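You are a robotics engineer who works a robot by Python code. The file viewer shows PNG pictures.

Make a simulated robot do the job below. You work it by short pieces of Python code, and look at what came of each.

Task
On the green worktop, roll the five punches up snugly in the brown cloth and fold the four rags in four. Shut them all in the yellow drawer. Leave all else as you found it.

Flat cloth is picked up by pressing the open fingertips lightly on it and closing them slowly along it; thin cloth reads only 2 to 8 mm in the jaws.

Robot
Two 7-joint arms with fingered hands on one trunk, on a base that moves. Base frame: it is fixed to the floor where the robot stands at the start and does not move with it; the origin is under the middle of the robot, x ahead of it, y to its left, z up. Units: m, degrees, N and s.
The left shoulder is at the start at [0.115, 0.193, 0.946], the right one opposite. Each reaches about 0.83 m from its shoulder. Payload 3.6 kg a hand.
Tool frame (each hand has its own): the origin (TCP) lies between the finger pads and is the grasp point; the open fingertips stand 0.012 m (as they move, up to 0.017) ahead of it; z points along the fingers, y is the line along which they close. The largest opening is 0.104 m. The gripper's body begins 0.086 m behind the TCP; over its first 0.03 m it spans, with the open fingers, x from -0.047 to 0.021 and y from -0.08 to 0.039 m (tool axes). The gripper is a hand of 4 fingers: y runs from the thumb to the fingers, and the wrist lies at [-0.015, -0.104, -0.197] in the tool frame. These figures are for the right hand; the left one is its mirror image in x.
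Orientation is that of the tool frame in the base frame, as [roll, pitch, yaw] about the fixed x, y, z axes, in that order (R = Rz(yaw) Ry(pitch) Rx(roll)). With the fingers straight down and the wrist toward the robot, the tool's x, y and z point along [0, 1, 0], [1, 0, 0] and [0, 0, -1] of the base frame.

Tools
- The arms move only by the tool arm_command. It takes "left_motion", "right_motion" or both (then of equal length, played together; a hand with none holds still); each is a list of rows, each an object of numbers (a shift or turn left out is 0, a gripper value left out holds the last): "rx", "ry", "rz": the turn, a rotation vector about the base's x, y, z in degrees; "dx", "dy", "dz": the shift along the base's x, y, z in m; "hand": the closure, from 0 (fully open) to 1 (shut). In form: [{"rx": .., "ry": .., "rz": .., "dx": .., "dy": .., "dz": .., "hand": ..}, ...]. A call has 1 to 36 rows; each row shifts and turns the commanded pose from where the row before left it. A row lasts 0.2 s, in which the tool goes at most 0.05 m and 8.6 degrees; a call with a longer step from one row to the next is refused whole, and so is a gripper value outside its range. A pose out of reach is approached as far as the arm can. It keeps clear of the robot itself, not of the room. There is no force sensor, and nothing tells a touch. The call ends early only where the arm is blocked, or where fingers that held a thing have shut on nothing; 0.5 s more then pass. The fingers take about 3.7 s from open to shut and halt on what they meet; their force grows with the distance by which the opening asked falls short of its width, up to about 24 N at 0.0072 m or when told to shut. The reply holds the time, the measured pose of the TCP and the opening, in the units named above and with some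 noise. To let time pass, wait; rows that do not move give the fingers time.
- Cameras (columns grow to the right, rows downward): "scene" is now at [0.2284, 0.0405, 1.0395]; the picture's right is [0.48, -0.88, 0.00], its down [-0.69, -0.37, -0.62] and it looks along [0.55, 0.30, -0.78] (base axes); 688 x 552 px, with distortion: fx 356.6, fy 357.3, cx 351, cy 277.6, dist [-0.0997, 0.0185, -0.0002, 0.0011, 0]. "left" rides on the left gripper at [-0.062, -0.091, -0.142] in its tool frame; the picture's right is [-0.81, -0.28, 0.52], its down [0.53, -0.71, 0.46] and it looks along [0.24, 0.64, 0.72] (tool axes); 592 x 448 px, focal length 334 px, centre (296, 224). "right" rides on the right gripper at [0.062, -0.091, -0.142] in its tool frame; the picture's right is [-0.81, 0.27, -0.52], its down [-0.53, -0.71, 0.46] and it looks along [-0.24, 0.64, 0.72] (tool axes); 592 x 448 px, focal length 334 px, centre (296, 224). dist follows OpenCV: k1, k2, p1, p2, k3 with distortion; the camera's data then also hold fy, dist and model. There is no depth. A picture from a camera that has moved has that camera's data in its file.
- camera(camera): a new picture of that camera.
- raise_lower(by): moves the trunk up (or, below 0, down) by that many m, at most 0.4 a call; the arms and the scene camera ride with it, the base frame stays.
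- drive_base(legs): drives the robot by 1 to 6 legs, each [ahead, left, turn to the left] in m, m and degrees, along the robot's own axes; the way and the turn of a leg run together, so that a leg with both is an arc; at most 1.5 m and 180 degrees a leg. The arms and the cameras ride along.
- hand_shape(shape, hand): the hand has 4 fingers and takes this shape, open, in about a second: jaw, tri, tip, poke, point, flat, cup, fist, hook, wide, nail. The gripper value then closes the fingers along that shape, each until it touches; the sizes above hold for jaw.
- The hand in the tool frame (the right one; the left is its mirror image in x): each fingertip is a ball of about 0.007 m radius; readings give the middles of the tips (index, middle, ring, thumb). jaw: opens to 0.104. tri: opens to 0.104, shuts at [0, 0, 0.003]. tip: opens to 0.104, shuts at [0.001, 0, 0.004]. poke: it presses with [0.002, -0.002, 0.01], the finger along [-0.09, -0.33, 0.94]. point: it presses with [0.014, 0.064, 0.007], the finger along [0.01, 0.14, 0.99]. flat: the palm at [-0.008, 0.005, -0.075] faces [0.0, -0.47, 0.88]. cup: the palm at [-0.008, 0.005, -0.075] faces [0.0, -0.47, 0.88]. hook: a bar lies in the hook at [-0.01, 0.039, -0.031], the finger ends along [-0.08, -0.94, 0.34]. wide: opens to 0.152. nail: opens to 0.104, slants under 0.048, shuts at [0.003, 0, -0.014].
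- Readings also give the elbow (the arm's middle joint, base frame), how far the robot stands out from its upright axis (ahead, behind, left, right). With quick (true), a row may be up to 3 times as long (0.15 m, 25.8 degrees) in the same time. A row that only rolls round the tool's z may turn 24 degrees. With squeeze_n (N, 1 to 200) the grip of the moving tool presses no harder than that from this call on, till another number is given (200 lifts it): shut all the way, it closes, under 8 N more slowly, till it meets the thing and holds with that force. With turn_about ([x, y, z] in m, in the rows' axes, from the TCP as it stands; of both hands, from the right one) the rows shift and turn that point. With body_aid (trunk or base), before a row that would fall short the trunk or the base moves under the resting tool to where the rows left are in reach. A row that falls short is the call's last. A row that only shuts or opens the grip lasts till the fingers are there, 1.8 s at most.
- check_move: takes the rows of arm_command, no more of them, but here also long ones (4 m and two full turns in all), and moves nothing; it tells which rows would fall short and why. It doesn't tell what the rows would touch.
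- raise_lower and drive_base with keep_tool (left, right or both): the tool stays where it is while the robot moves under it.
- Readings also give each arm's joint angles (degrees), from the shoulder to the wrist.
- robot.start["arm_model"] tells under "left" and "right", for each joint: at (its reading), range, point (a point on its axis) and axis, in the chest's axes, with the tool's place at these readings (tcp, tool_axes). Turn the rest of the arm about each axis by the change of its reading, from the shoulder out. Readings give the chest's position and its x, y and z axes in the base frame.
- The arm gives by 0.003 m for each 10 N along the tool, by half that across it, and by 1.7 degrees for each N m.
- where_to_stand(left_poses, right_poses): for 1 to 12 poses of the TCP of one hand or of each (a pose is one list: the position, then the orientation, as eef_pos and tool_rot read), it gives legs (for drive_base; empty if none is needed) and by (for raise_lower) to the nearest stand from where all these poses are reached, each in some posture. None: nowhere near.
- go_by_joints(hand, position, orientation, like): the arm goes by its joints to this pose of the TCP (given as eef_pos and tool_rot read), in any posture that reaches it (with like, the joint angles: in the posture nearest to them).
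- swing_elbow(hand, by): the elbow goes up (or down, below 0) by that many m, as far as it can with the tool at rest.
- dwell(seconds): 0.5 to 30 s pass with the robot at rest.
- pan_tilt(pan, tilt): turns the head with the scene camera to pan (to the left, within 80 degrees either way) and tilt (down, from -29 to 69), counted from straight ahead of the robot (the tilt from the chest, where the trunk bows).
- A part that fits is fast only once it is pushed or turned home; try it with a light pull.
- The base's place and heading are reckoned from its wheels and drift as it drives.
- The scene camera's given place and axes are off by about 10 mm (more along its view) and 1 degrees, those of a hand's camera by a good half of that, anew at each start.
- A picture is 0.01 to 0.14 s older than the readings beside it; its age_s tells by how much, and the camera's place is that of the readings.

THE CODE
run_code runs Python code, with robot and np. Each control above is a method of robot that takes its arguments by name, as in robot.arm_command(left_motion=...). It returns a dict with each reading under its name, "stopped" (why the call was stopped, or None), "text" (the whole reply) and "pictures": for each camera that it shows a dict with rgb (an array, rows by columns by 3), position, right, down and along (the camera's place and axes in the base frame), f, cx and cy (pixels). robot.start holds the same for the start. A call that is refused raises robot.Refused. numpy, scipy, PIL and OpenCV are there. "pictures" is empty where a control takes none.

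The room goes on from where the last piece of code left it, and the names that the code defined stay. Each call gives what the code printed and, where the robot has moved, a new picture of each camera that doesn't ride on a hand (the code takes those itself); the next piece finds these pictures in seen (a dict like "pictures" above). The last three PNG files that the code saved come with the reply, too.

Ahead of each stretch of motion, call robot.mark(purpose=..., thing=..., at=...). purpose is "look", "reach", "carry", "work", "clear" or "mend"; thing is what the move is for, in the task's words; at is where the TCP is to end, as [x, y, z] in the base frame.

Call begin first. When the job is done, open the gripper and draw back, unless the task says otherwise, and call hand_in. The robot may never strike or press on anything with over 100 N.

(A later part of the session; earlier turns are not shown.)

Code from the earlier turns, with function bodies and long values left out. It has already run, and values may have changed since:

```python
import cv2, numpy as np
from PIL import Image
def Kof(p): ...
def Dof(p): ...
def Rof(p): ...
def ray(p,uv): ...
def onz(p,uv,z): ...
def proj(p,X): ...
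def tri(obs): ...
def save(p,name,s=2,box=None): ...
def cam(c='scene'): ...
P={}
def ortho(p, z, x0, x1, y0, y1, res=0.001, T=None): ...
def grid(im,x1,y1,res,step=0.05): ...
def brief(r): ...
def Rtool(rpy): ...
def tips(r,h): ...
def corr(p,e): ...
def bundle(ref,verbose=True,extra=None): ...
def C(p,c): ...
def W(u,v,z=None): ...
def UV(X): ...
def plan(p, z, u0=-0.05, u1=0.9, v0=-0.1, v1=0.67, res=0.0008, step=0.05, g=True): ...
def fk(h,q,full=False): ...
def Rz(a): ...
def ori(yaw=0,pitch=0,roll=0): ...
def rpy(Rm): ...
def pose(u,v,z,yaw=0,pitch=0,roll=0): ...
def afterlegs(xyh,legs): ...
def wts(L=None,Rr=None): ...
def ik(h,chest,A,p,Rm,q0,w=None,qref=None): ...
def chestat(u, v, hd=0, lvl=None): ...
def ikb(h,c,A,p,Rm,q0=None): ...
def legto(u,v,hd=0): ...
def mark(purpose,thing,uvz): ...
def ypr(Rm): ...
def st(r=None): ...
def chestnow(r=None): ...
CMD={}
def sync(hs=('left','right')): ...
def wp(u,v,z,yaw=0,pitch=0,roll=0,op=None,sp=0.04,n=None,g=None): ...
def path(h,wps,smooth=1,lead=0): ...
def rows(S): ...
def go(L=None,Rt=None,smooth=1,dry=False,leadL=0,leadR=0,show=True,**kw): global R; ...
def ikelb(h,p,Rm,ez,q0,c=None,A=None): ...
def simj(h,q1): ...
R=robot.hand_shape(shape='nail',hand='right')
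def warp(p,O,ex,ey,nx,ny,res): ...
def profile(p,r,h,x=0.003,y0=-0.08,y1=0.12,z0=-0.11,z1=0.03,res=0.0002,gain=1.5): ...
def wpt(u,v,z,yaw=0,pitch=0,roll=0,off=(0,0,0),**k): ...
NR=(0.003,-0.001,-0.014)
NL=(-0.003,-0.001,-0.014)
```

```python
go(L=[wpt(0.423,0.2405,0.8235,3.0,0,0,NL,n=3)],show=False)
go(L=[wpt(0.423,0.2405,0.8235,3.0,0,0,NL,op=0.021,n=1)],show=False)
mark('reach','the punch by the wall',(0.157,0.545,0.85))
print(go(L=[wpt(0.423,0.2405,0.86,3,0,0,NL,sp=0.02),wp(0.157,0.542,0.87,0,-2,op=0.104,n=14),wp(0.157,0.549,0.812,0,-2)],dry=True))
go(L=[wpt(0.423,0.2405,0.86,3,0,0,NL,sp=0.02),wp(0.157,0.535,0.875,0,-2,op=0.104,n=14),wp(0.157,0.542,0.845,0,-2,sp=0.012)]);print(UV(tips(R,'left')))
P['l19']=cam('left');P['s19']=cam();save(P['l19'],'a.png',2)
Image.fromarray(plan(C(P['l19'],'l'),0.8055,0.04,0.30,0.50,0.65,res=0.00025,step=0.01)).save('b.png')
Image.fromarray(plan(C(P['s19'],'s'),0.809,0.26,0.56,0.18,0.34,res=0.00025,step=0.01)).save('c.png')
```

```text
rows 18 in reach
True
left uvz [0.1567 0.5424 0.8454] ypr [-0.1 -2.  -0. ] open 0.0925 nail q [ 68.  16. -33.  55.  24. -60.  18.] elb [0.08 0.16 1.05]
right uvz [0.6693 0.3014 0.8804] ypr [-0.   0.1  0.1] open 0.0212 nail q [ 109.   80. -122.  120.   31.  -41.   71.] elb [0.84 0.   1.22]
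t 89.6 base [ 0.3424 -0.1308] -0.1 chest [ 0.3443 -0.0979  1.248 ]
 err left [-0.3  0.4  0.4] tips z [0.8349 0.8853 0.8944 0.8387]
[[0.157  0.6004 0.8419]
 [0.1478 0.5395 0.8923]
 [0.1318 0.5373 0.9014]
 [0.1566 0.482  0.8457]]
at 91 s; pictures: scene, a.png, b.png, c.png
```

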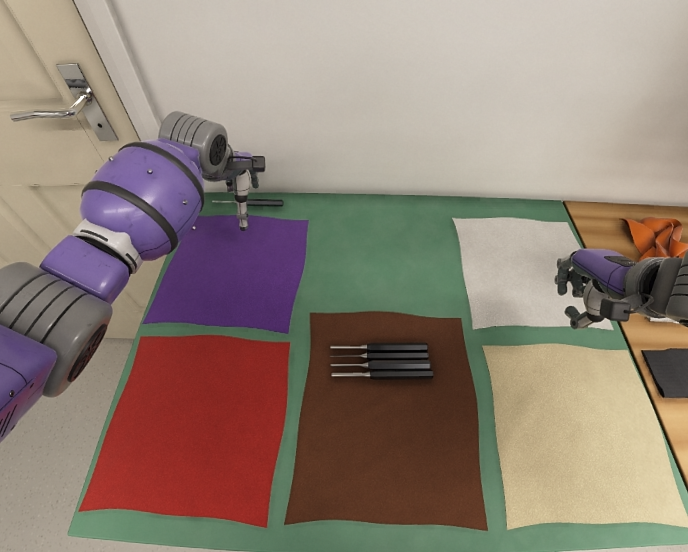

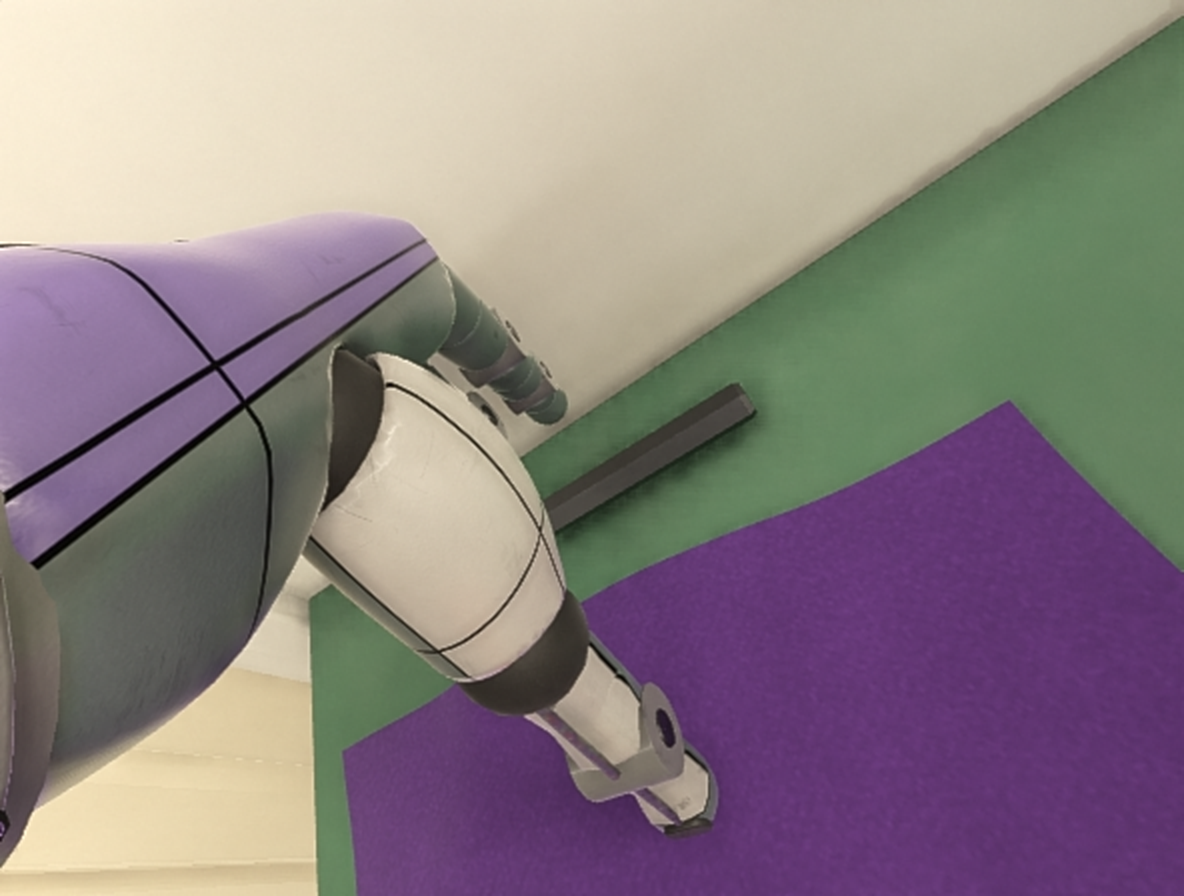

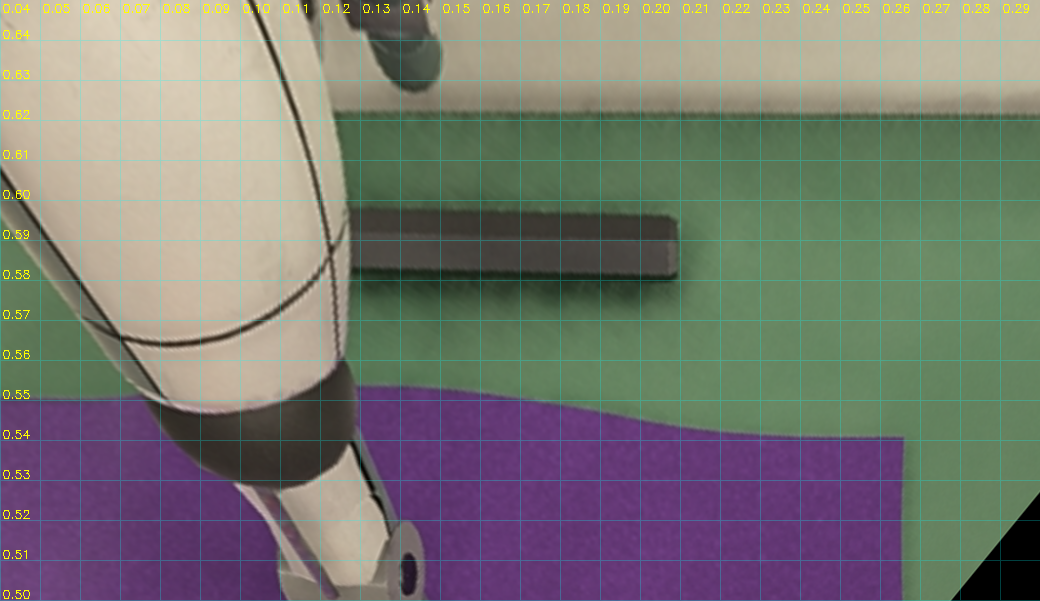

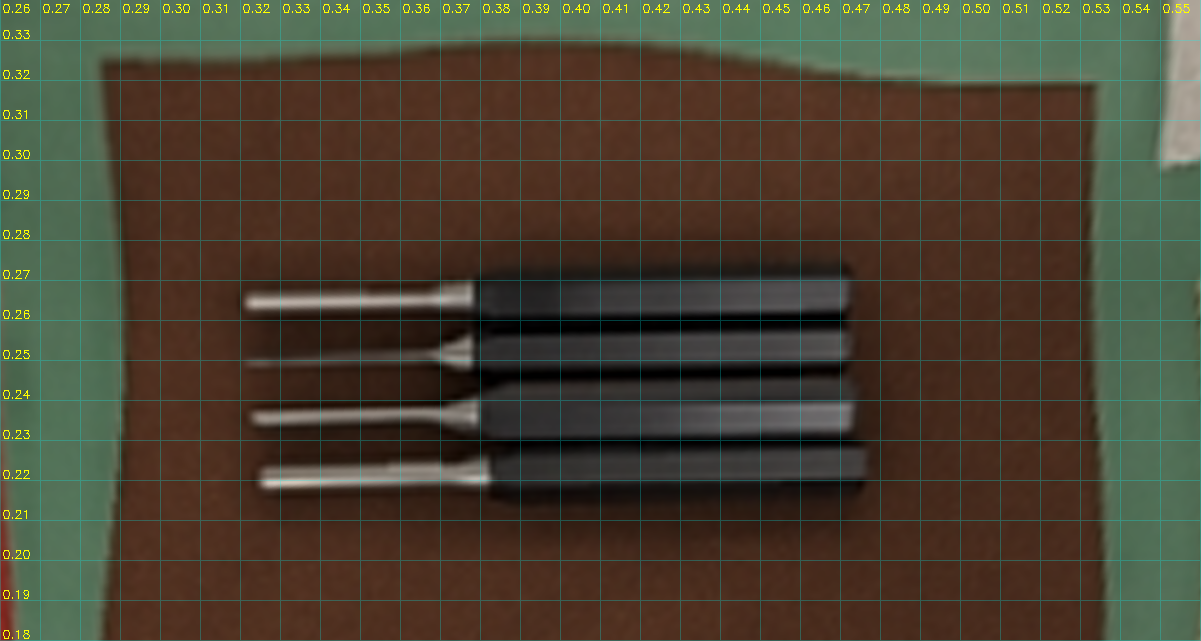

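```python
mark('work','the punch by the wall',(0.157,0.511,0.812))
go(L=[wp(0.157,0.5485,0.835,0,-2,sp=0.008),wp(0.157,0.5485,0.8118,0,-2,sp=0.008)]);print(UV(tips(R,'left')))
go(L=[wp(0.157,0.511,0.8118,0,-2,sp=0.005)]);print(UV(tips(R,'left')))
P['l20']=cam('left');P['s20']=cam();save(P['l20'],'a.png',2)
Image.fromarray(plan(C(P['l20'],'l'),0.8055,0.04,0.30,0.48,0.65,res=0.00025,step=0.01)).save('b.png')
Image.fromarray(plan(C(P['s20'],'s'),0.8055,0.02,0.30,0.48,0.65,res=0.00025,step=0.01)).save('c.png')
```

```text
left uvz [0.1563 0.5487 0.8123] ypr [-0.1 -1.9  0.1] open 0.0925 nail q [ 70.  13. -33.  45.  24. -52.  16.] elb [0.1  0.17 1.06]
right uvz [0.6693 0.3013 0.8804] ypr [-0.   0.1 -0. ] open 0.0212 nail q [ 109.   80. -122.  120.   31.  -41.   71.] elb [ 0.84 -0.    1.22]
t 93.5 base [ 0.3424 -0.1308] -0.1 chest [ 0.3443 -0.098   1.248 ]
 err left [-0.7  0.2  0.5] tips z [0.8019 0.8522 0.8613 0.8055]
[[0.1566 0.6067 0.8089]
 [0.1473 0.5457 0.8592]
 [0.1313 0.5435 0.8683]
 [0.1562 0.4883 0.8125]]
left uvz [0.1568 0.5118 0.8125] ypr [-0.  -1.8  0.1] open 0.0925 nail q [ 62.  19. -35.  63.  23. -58.  22.] elb [0.06 0.14 1.03]
right uvz [0.6693 0.3013 0.8805] ypr [-0.   0.1 -0. ] open 0.0212 nail q [ 109.   80. -122.  120.   31.  -41.   71.] elb [0.84 0.   1.22]
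t 96.3 base [ 0.3424 -0.1308] -0.1 chest [ 0.3442 -0.0982  1.2484]
 err left [-0.2  0.8  0.7] tips z [0.8016 0.8524 0.8615 0.8056]
[[0.1565 0.5705 0.8086]
 [0.1478 0.5087 0.8594]
 [0.1318 0.5065 0.8685]
 [0.1568 0.4514 0.8126]]
at 98 s; pictures: scene, a.png, b.png, c.png
```

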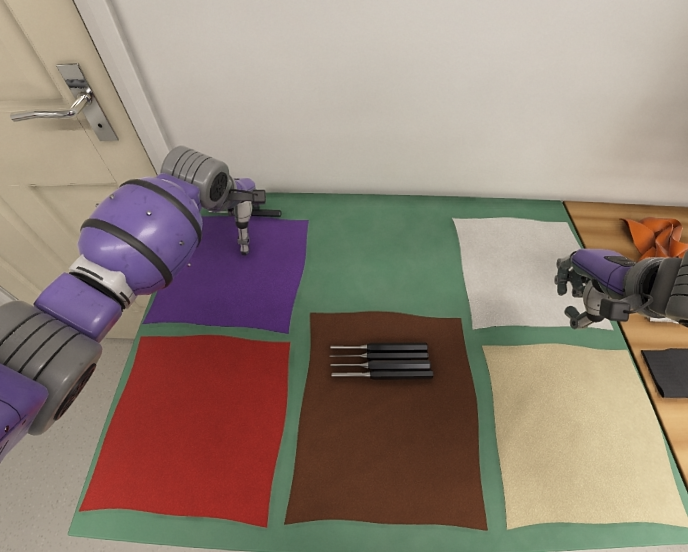

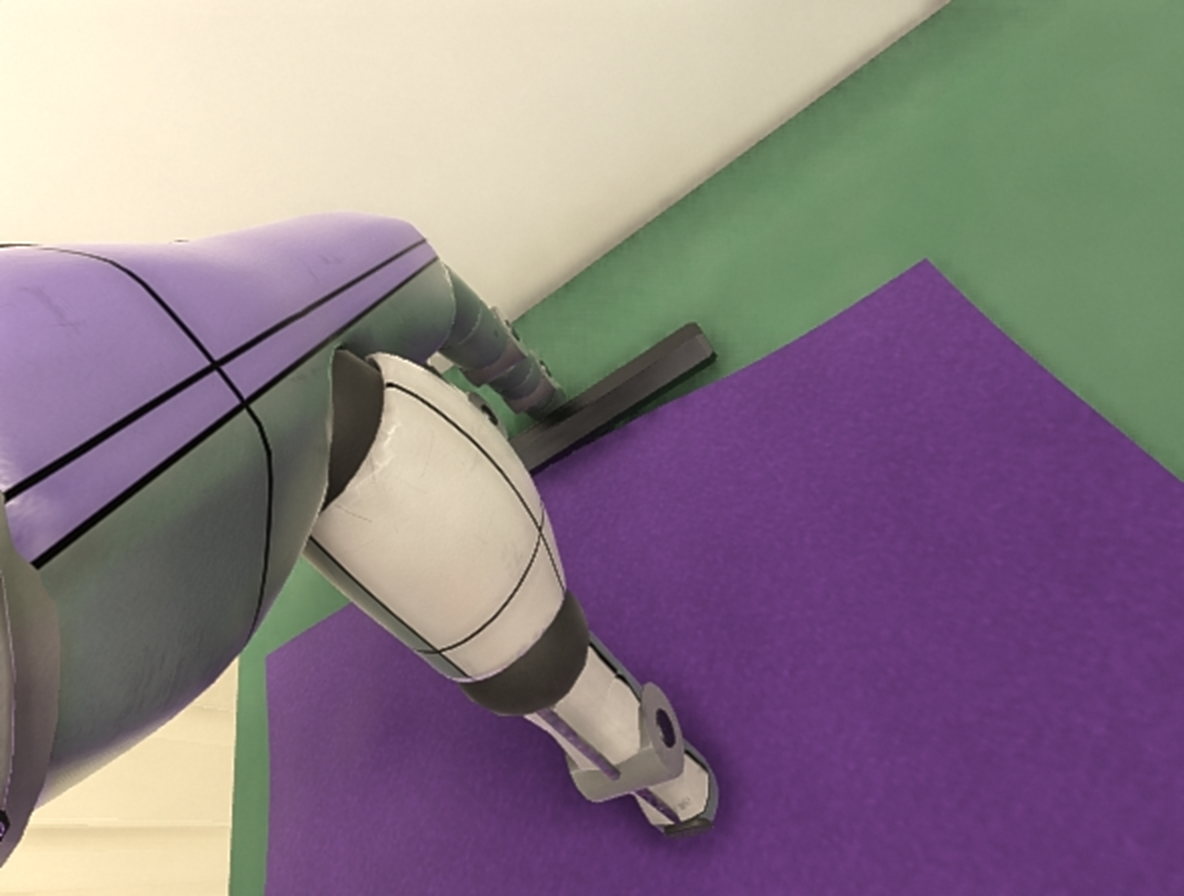

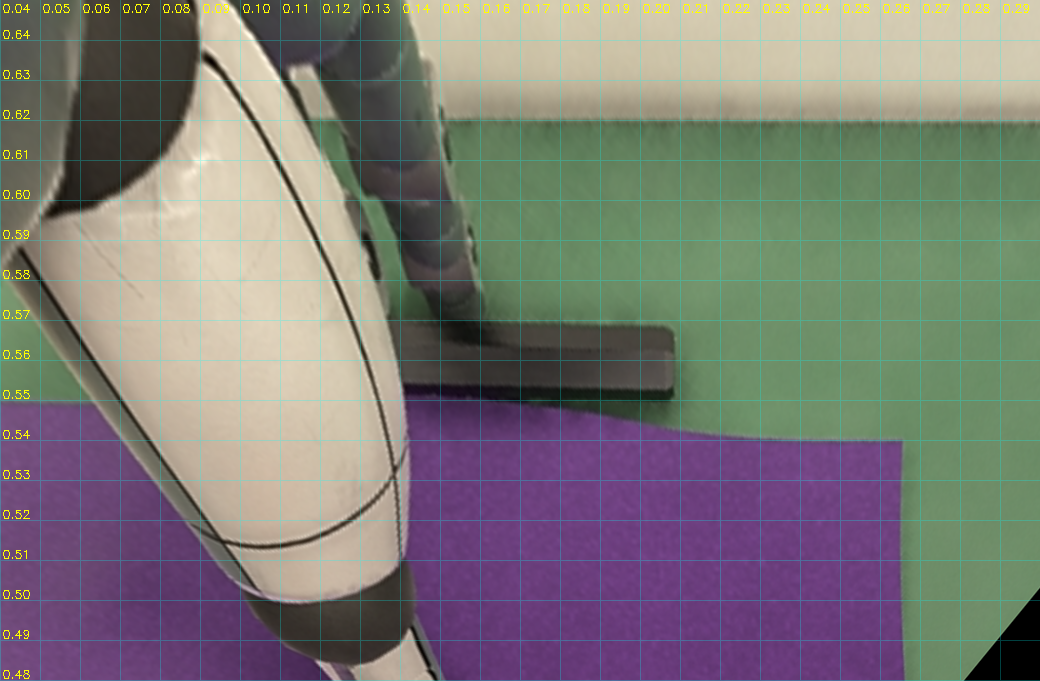

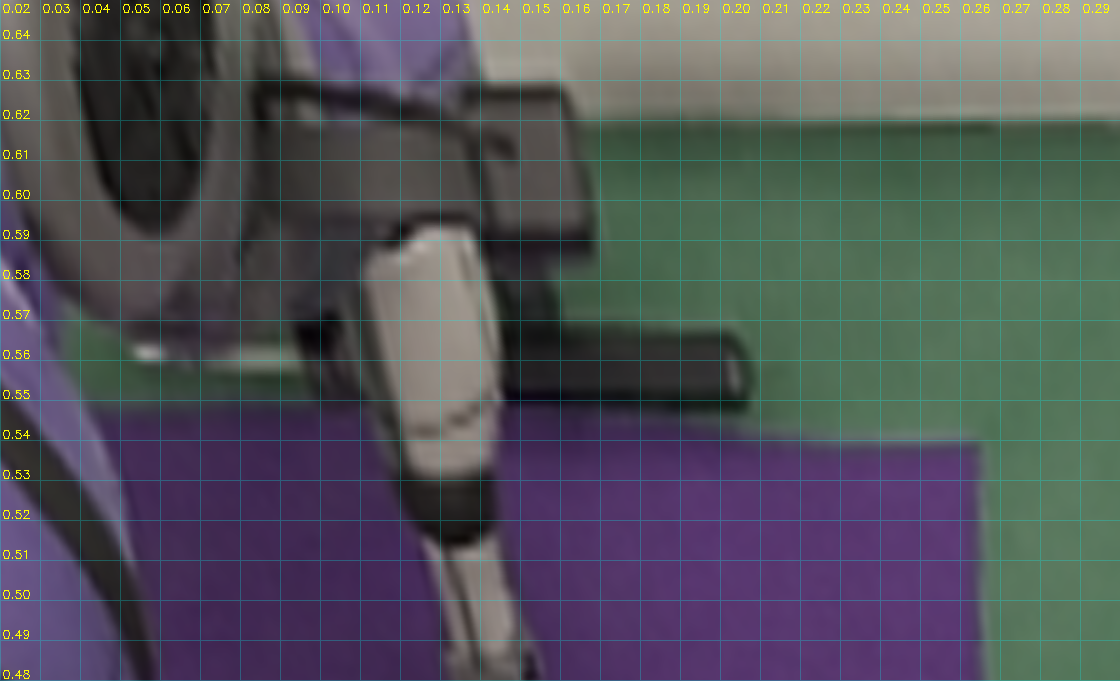

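```python
mark('reach','the fifth punch',(0.156,0.559,0.7932))
go(L=[wp(0.157,0.515,0.826,0,-2,n=2),wp(0.156,0.548,0.826,-1.3,0,op=0.023,n=15),wp(0.156,0.5585,0.812,-1.3,1,n=3),wp(0.156,0.5585,0.7932,-1.3,1,sp=0.005)]);print(UV(tips(R,'left')))
save(cam('left'),'a.png',2)
go(L=[wp(0.156,0.5585,0.7932,-1.3,1,op=0,n=1)],squeeze_n=8);print(R['left_fingertips'])
mark('carry','the fifth punch onto the brown cloth',(0.421,0.246,0.81))
go(L=[wp(0.156,0.555,0.83,-1.3,1,sp=0.008),wpt(0.423,0.2452,0.855,1,1,0,NL),wpt(0.423,0.2452,0.834,1,1,0,NL,sp=0.01)]);print(UV(tips(R,'left')))
P['l21']=cam('left');P['s21']=cam();save(P['l21'],'b.png',2)
Image.fromarray(np.vstack([plan(C(P['l21'],'l'),0.8325,0.28,0.54,0.19,0.30,res=0.00025,step=0.01),plan(C(P['s21'],'s'),0.8325,0.28,0.54,0.19,0.30,res=0.00025,step=0.01)])).save('c.png')
```

```text
left uvz [0.1558 0.5592 0.7944] ypr [-1.6  1.   0.1] open 0.0232 nail q [ 71.  12. -34.  37.  26. -43.  12.] elb [0.1  0.17 1.06]
right uvz [0.6694 0.3012 0.8804] ypr [-0.   0.1 -0. ] open 0.0212 nail q [ 109.   80. -122.  120.   31.  -41.   71.] elb [0.84 0.   1.22]
t 104.1 base [ 0.3424 -0.1308] -0.1 chest [ 0.3444 -0.0982  1.2484]
 err left [-0.2  0.7  1.2] tips z [0.8014 0.8341 0.8431 0.8028]
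[[0.1593 0.578  0.8084]
 [0.1467 0.5541 0.8411]
 [0.1311 0.552  0.8501]
 [0.1568 0.5403 0.8098]]
left uvz [0.1554 0.5592 0.7939] ypr [-1.6  1.   0.1] open 0.0087 nail q [ 71.  12. -34.  37.  26. -43.  12.] elb [0.1  0.17 1.06]
right uvz [0.6694 0.3011 0.8804] ypr [-0.   0.1 -0. ] open 0.0212 nail q [ 109.   80. -122.  120.   31.  -41.   71.] elb [0.84 0.   1.22]
t 105.8 base [ 0.3424 -0.1308] -0.1 chest [ 0.3444 -0.0983  1.2484]
 err left [-0.6  0.7  0.7] tips z [0.8012 0.8377 0.8457 0.8013]
[[-0.0026, 0.0102, -0.0141], [0.009, -0.0039, -0.0509], [0.0248, -0.0069, -0.059], [-0.0015, -0.0141, -0.0146]]
left uvz [0.4189 0.2463 0.8207] ypr [0.8 1.1 0.1] open 0.007 nail q [ 34.   3. -59. 108. -20. -92.  57.] elb [0.16 0.01 0.94]
right uvz [0.6694 0.3013 0.8804] ypr [-0.   0.1 -0. ] open 0.0212 nail q [ 109.   80. -122.  120.   31.  -41.   71.] elb [0.84 0.   1.22]
t 110.0 base [ 0.3424 -0.1308] -0.1 chest [ 0.3444 -0.098   1.2481]
 err left [-1.1 -0.1  0.7] tips z [0.8261 0.8715 0.8784 0.828 ]
[[0.4213 0.2558 0.8331]
 [0.4099 0.2422 0.8785]
 [0.3934 0.239  0.8854]
 [0.4205 0.232  0.835 ]]
at 110 s; pictures: scene, a.png, b.png, c.png
```

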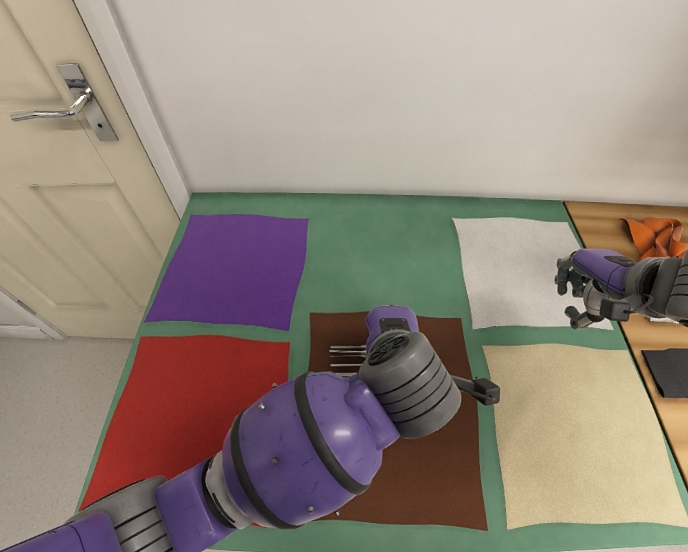

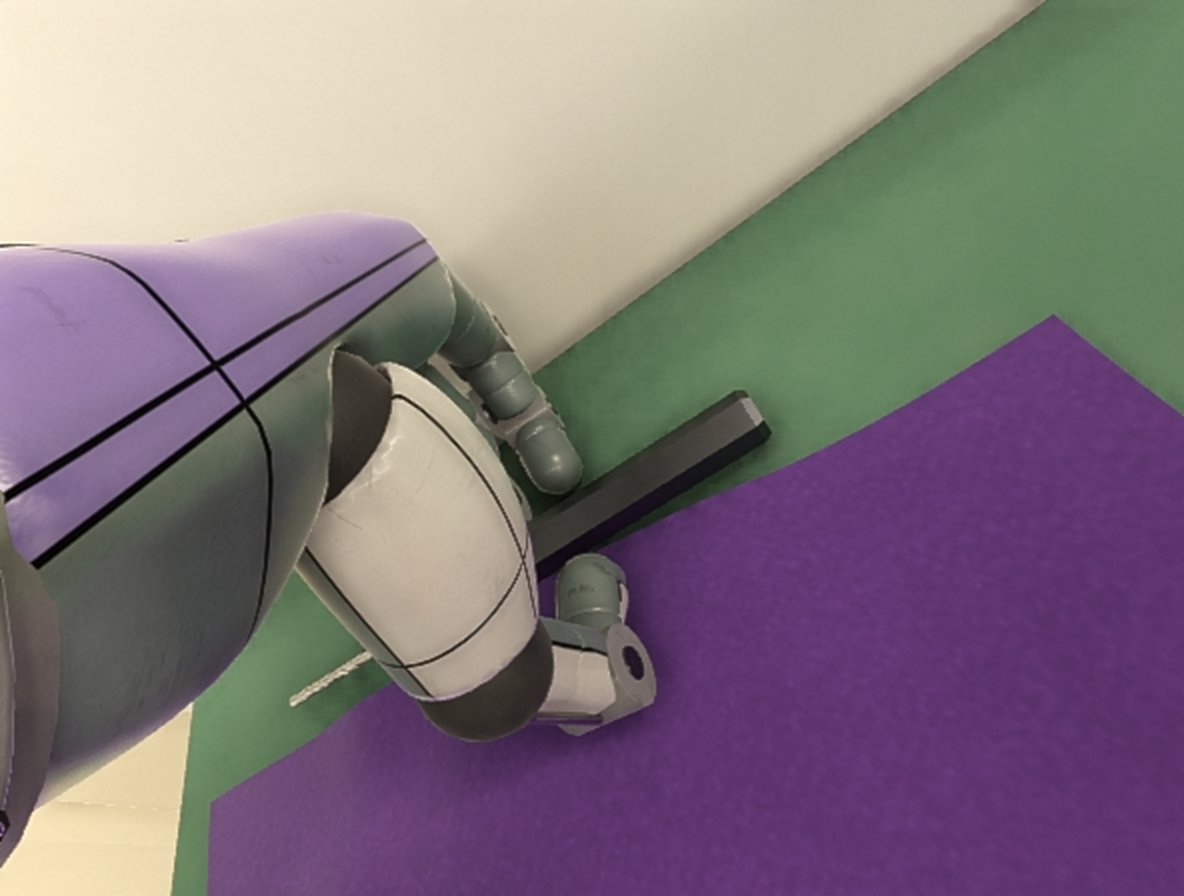

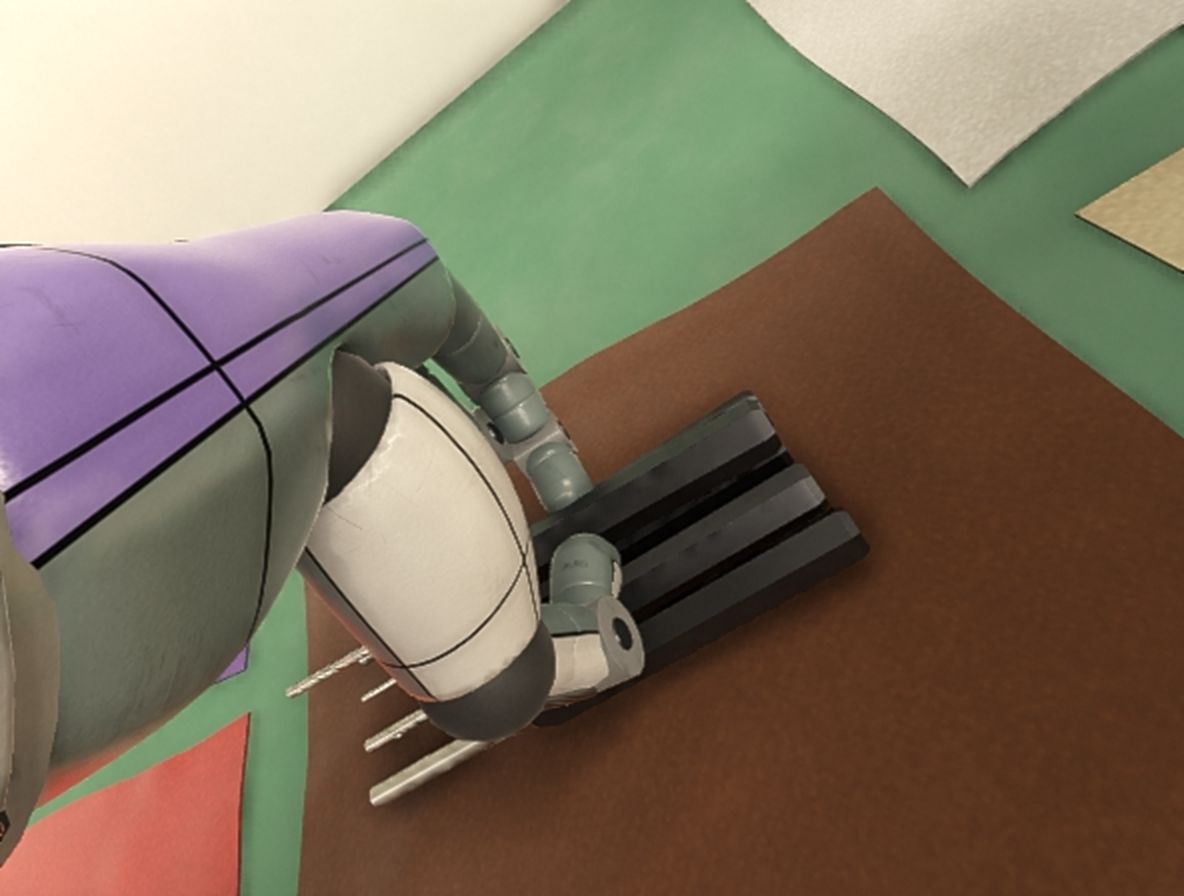

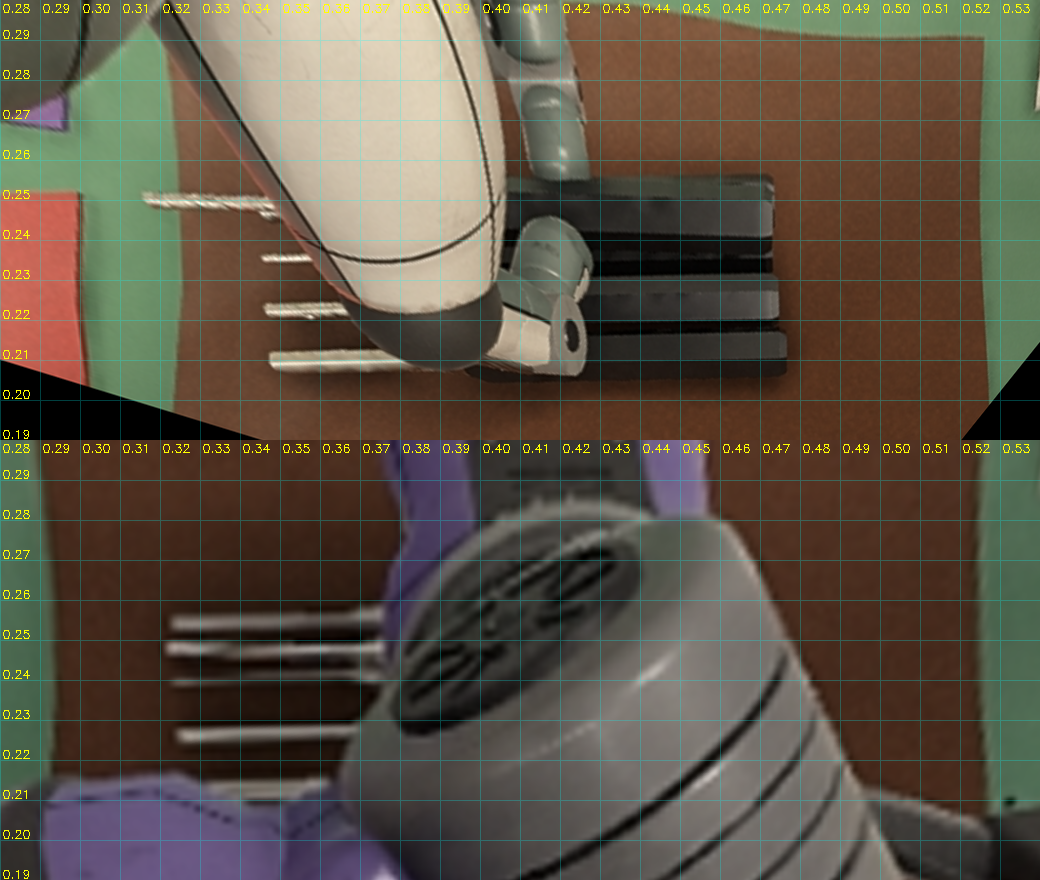

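```python
go(L=[wpt(0.426,0.2442,0.8215,3.0,1,0,NL,n=4)],show=False)
go(L=[wpt(0.426,0.2442,0.8215,3.0,1,0,NL,op=0.021,n=1)],show=False)
mark('clear','the punches on the brown cloth',(0.30,0.30,0.86))
go(L=[wpt(0.426,0.2442,0.86,3,1,0,NL,sp=0.02),wp(0.295,0.30,0.865)])
P['s22']=cam();P['l22']=cam('left');save(P['l22'],'a.png',2)
Image.fromarray(plan(C(P['s22'],'s'),0.809,0.26,0.56,0.18,0.34,res=0.00025,step=0.01)).save('b.png')
```

```text
left uvz [0.2935 0.3003 0.8661] ypr [-0.   0.1  0.4] open 0.0217 nail q [ 37.  19. -43. 120.  -1. -92.  46.] elb [0.07 0.02 0.96]
right uvz [0.6694 0.3012 0.8802] ypr [-0.1  0.1 -0. ] open 0.0212 nail q [ 109.   79. -122.  119.   31.  -41.   72.] elb [0.84 0.   1.22]
t 115.3 base [ 0.3424 -0.1308] -0.1 chest [ 0.3443 -0.0983  1.2487]
 err left [-1.5  0.3  1.1] tips z [0.8733 0.9066 0.9156 0.8739]
at 115 s; pictures: scene, a.png, b.png
```

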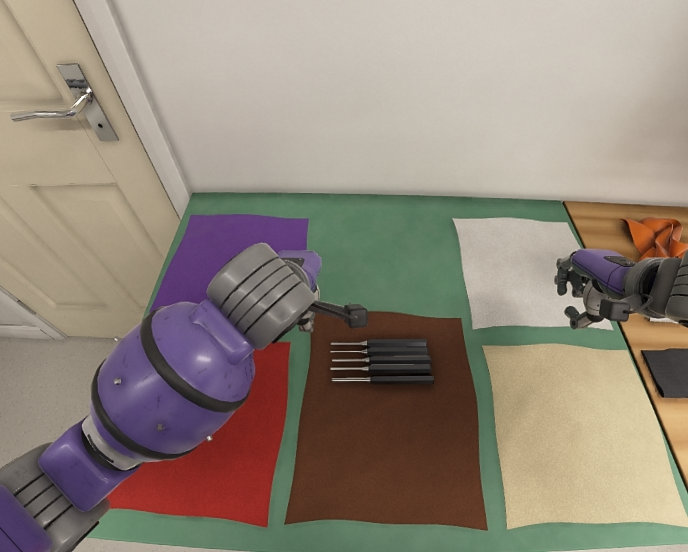

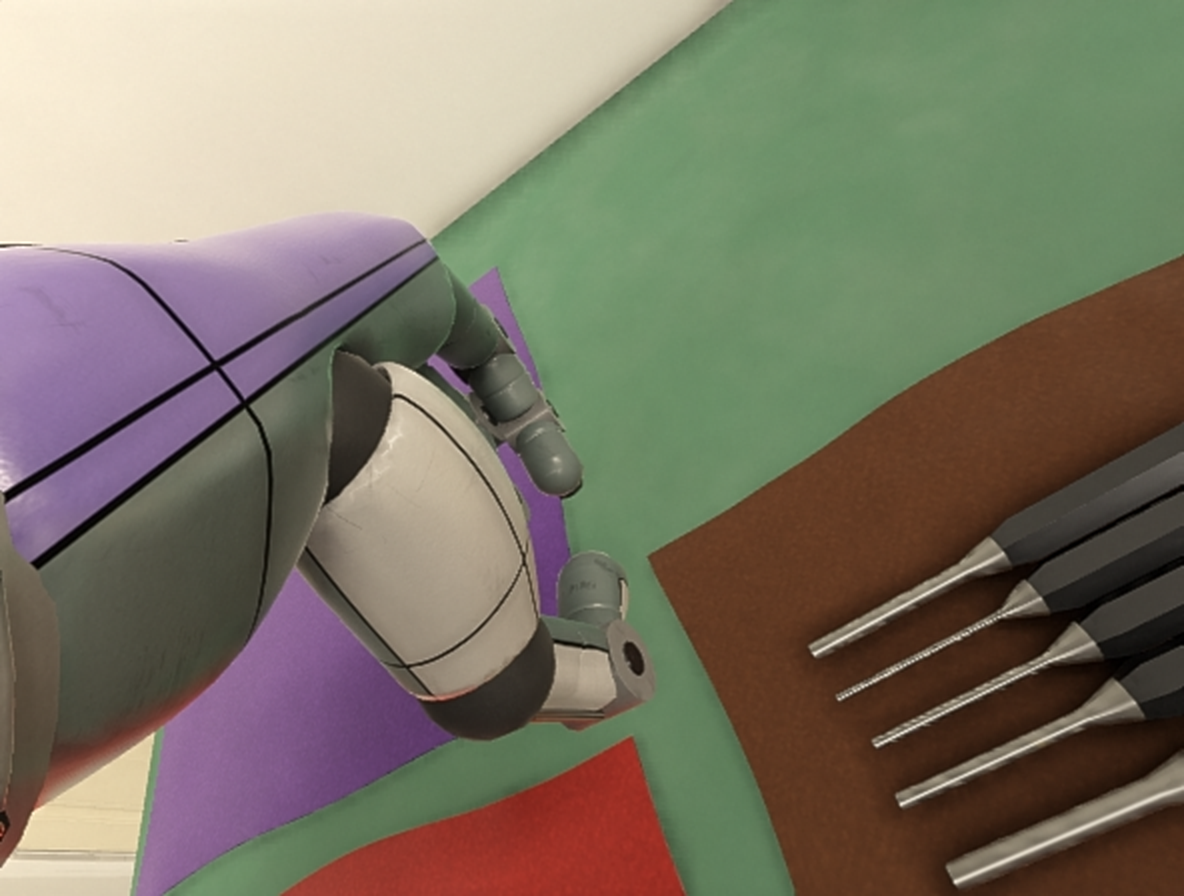

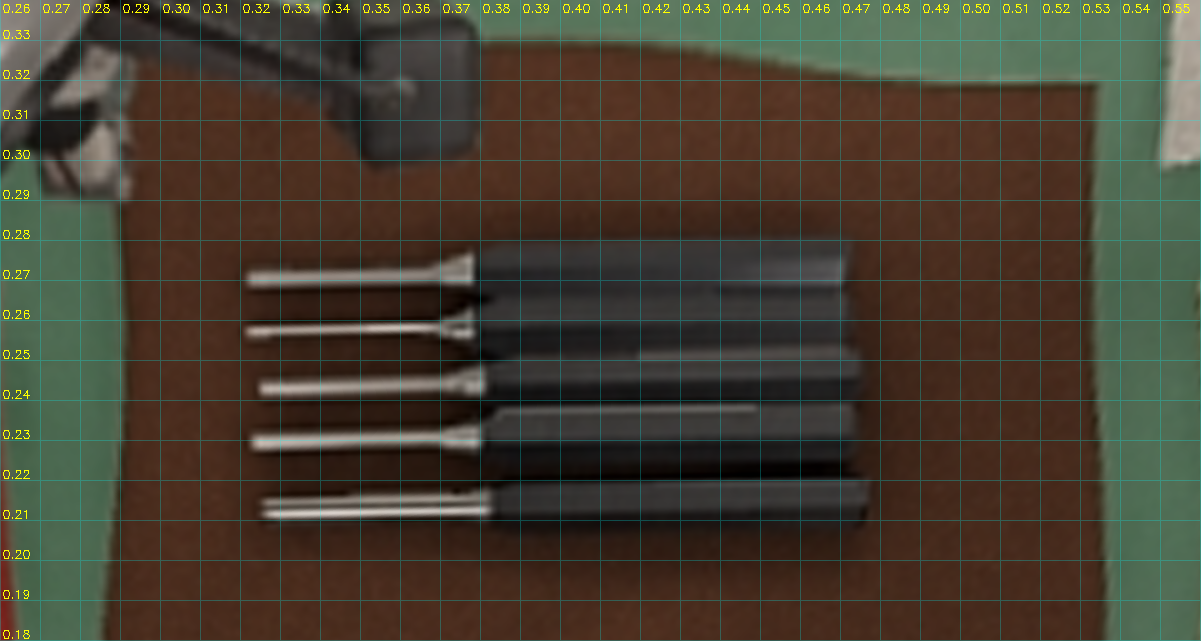

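```python
mark('reach','the far corners of the brown cloth',(0.512,0.295,0.84))
R=robot.swing_elbow(hand='right',by=-0.2);st()
R=robot.hand_shape(shape='jaw',hand='right');R=robot.hand_shape(shape='jaw',hand='left');sync();CMD['left'][2]=0;CMD['right'][2]=0
print(R['left_fingertips'],R['right_fingertips'])
go(L=[wp(0.305,0.297,0.85,0,0,op=0.032,n=14)],Rt=[wp(0.513,0.292,0.85,0,0,op=0.032,n=14)])
print(R['left_fingertips'],R['right_fingertips'])
P['s23']=cam();P['l23']=cam('left');P['r23']=cam('right');save(P['l23'],'a.png',2);save(P['r23'],'b.png',2)
Image.fromarray(profile(C(P['r23'],'r'),R,'right',x=0.003)).save('c.png')
```

```text
left uvz [0.2935 0.3001 0.8659] ypr [0.1 0.1 0.3] open 0.0217 nail q [ 37.  19. -43. 120.  -1. -92.  46.] elb [0.07 0.02 0.96]
right uvz [0.6697 0.3007 0.8802] ypr [-0.   0.1 -0. ] open 0.0212 nail q [ 14.  52.  -2. 120.  36. -66.  26.] elb [ 0.78 -0.07  1.04]
t 118.3 base [ 0.3424 -0.1308] -0.1 chest [ 0.3443 -0.0978  1.2475]
[[-0.0046, 0.0581, 0.0031], [0.0108, 0.0555, 0.0037], [0.0277, 0.0542, 0.0009], [-0.0016, -0.0583, 0.0018]] [[0.0059, 0.0582, 0.0037], [-0.0101, 0.0599, 0.0038], [-0.0273, 0.0604, -0.0005], [0.0002, -0.0604, 0.001]]
left uvz [0.3047 0.2971 0.8499] ypr [-0.3  0.1 -0.2] open 0.0328 jaw q [ 36.  18. -45. 118.  -4. -90.  47.] elb [0.08 0.02 0.95]
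right uvz [0.5129 0.2919 0.8501] ypr [-0.1  0.1 -0. ] open 0.0339 jaw q [ 24.  32. -24. 125.   9. -81.  37.] elb [ 0.69 -0.04  0.97]
t 123.8 base [ 0.3424 -0.1308] -0.1 chest [ 0.3443 -0.0979  1.2476]
 err left [-0.3  0.1 -0.1] tips z [0.8391 0.8386 0.8429 0.8399]
 err right [-0.1 -0.1  0.1] tips z [0.8386 0.8402 0.8435 0.8414]
[[-0.006, 0.0218, 0.0038], [0.0112, 0.0222, 0.0044], [0.0266, 0.0249, 0.0001], [0.0009, -0.023, 0.003]] [[0.0058, 0.0216, 0.0045], [-0.0105, 0.0248, 0.0029], [-0.0263, 0.0246, -0.0004], [0.0003, -0.0216, 0.0017]]
at 124 s; pictures: scene, a.png, b.png, c.png
```

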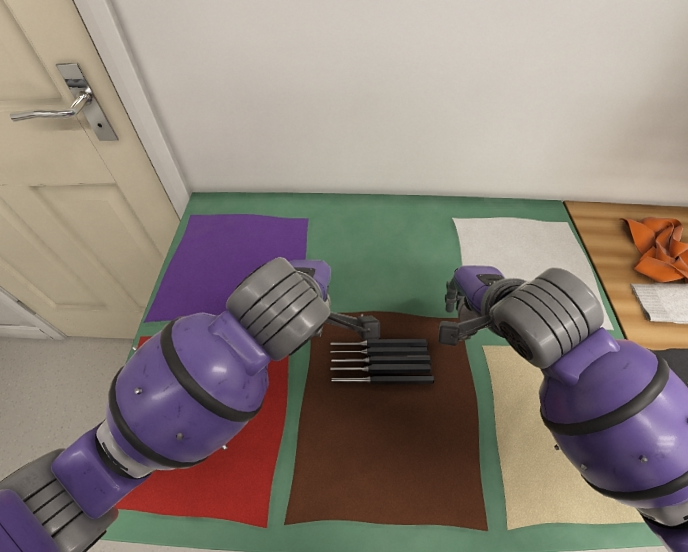

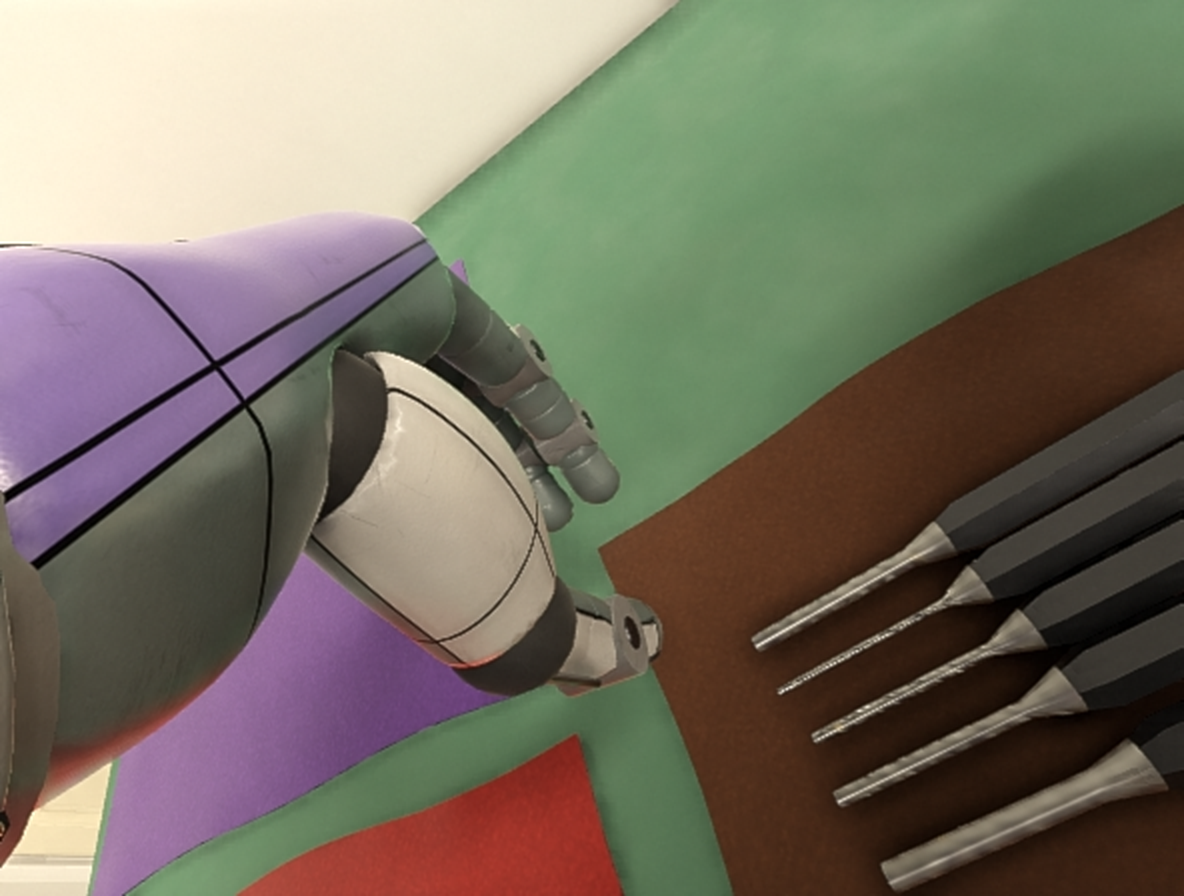

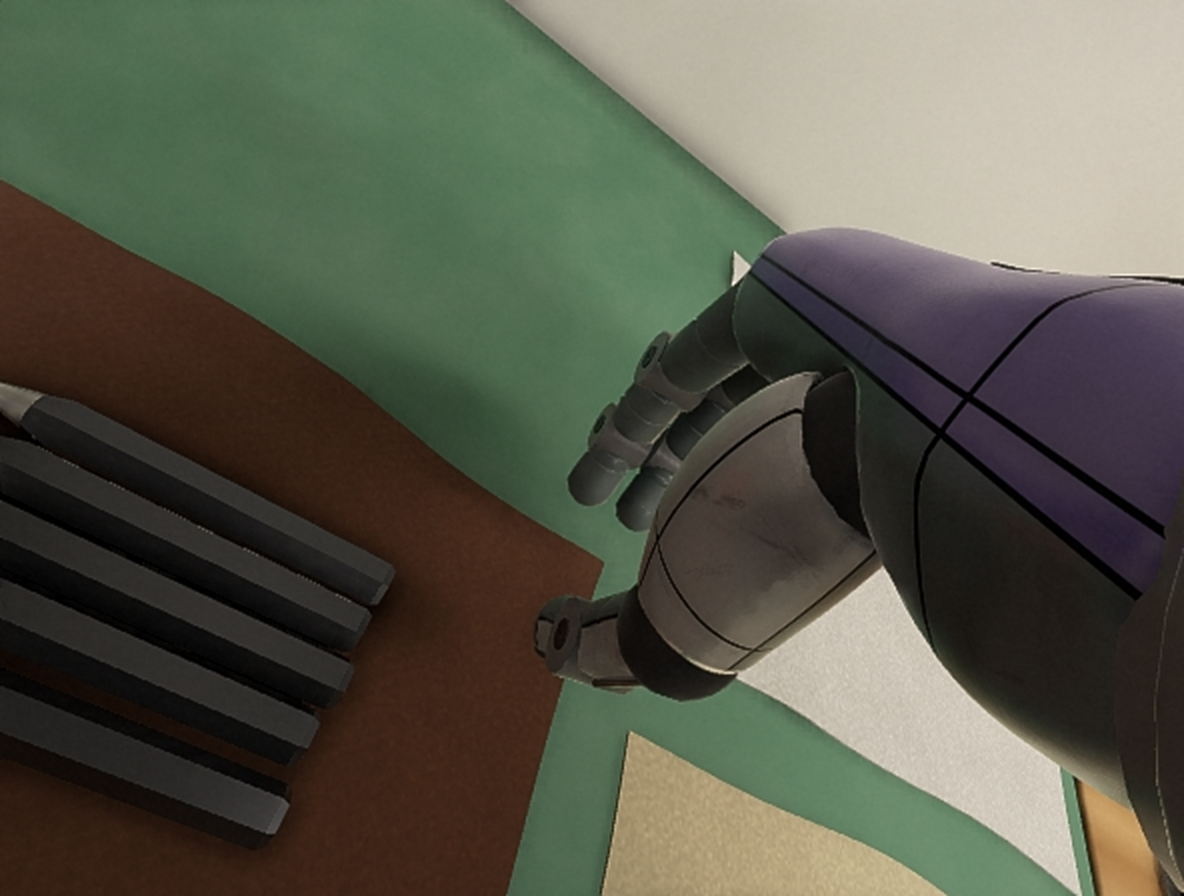

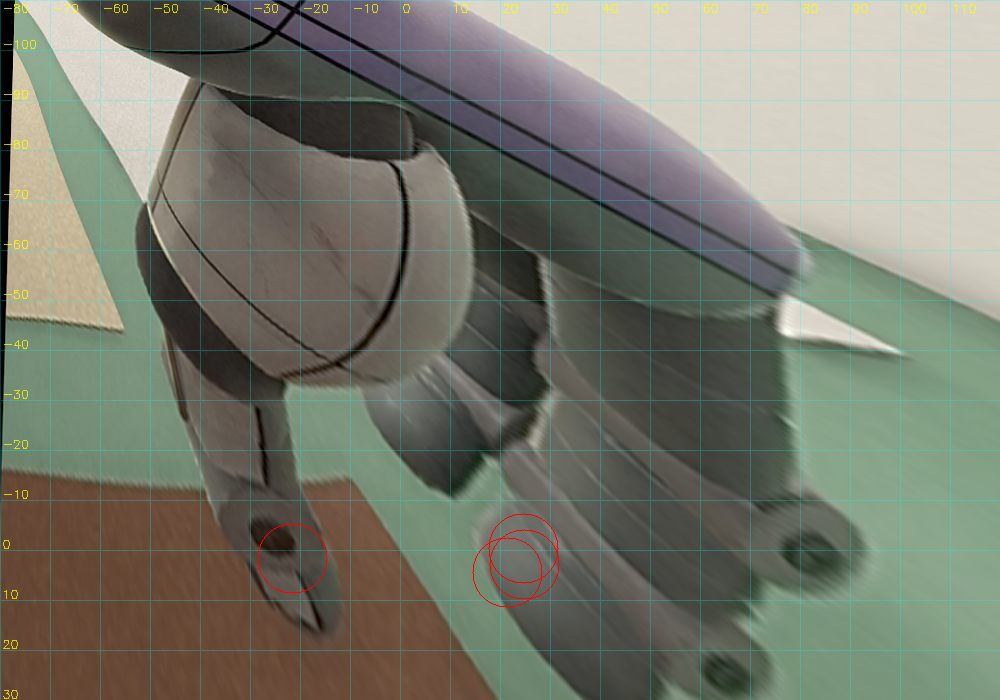

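```python
print(UV(onz(C(P['l23'],'l'),np.array([(598,549)])/2,0.8015)),UV(onz(C(P['r23'],'r'),np.array([(603,563)])/2,0.8015)))
go(L=[wp(0.305,0.2975,0.82,0,1.3,sp=0.012),wp(0.305,0.2975,0.8098,0,1.3,sp=0.004)],Rt=[wp(0.513,0.293,0.82,0,2.5,sp=0.012),wp(0.513,0.293,0.8095,0,2.5,sp=0.004)])
print(R['left_fingertips'],R['right_fingertips'])
mark('work','the far edge of the brown cloth',(0.513,0.279,0.81))
go(L=[wp(0.305,0.2835,0.8098,0,1.3,op=0,n=10),wp(0.305,0.2835,0.8098,0,1.3,n=2)],Rt=[wp(0.513,0.279,0.8095,0,2.5,op=0,n=10),wp(0.513,0.279,0.8095,0,2.5,n=2)],smooth=0,squeeze_n=15)
print(R['left_fingertips'],R['right_fingertips'])
P['l24']=cam('left');P['r24']=cam('right');save(P['l24'],'a.png',2);save(P['r24'],'b.png',2)
```

```text
[[0.2854 0.3297 0.8015]] [[0.5379 0.3233 0.8015]]
left uvz [0.3048 0.2973 0.8131] ypr [-0.3  1.1 -0.2] open 0.0313 jaw q [ 33.  18. -46. 113.  -7. -82.  49.] elb [0.08 0.01 0.95]
right uvz [0.5132 0.2932 0.8132] ypr [ 0.3  2.2 -0. ] open 0.0319 jaw q [ 20.  31. -26. 120.   5. -71.  37.] elb [ 0.69 -0.06  0.97]
t 125.5 base [ 0.3424 -0.1308] -0.1 chest [ 0.3441 -0.0988  1.2478]
 err left [-0.2 -0.2  3.3] tips z [0.8023 0.8029 0.8066 0.8028]
 err right [0.2 0.2 3.7] tips z [0.8029 0.8032 0.8075 0.8027]
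[[-0.0053, 0.0234, 0.0042], [0.0112, 0.0221, 0.0037], [0.0266, 0.0249, 0.0001], [-0.0002, -0.0244, 0.0028]] [[0.0066, 0.0228, 0.0042], [-0.0111, 0.0224, 0.0039], [-0.0263, 0.0246, -0.0004], [0.0003, -0.0247, 0.0026]]
left uvz [0.3056 0.2843 0.812 ] ypr [-0.3  1.3 -0.1] open 0.0049 jaw q [ 31.  19. -46. 115.  -8. -83.  49.] elb [ 0.07 -0.    0.95]
right uvz [0.5133 0.2794 0.8112] ypr [0.3 2.4 0.1] open 0.0067 jaw q [ 17.  32. -25. 122.   4. -71.  38.] elb [ 0.69 -0.07  0.97]
t 128.4 base [ 0.3424 -0.1308] -0.1 chest [ 0.3444 -0.0982  1.2476]
 err left [0.6 0.8 2.2] tips z [0.803  0.8035 0.805  0.8052]
 err right [0.3 0.4 1.7] tips z [0.8008 0.8028 0.8042 0.8043]
[[-0.0055, 0.0082, 0.0022], [0.0109, 0.0075, 0.0017], [0.0271, 0.0053, 0.0002], [0.0003, 0.0005, -0.0002]] [[0.0073, 0.0085, 0.0037], [-0.0106, 0.0074, 0.0017], [-0.0272, 0.0054, 0.0003], [0.0013, 0.0005, -0.0001]]
at 128 s; pictures: scene, a.png, b.png
```

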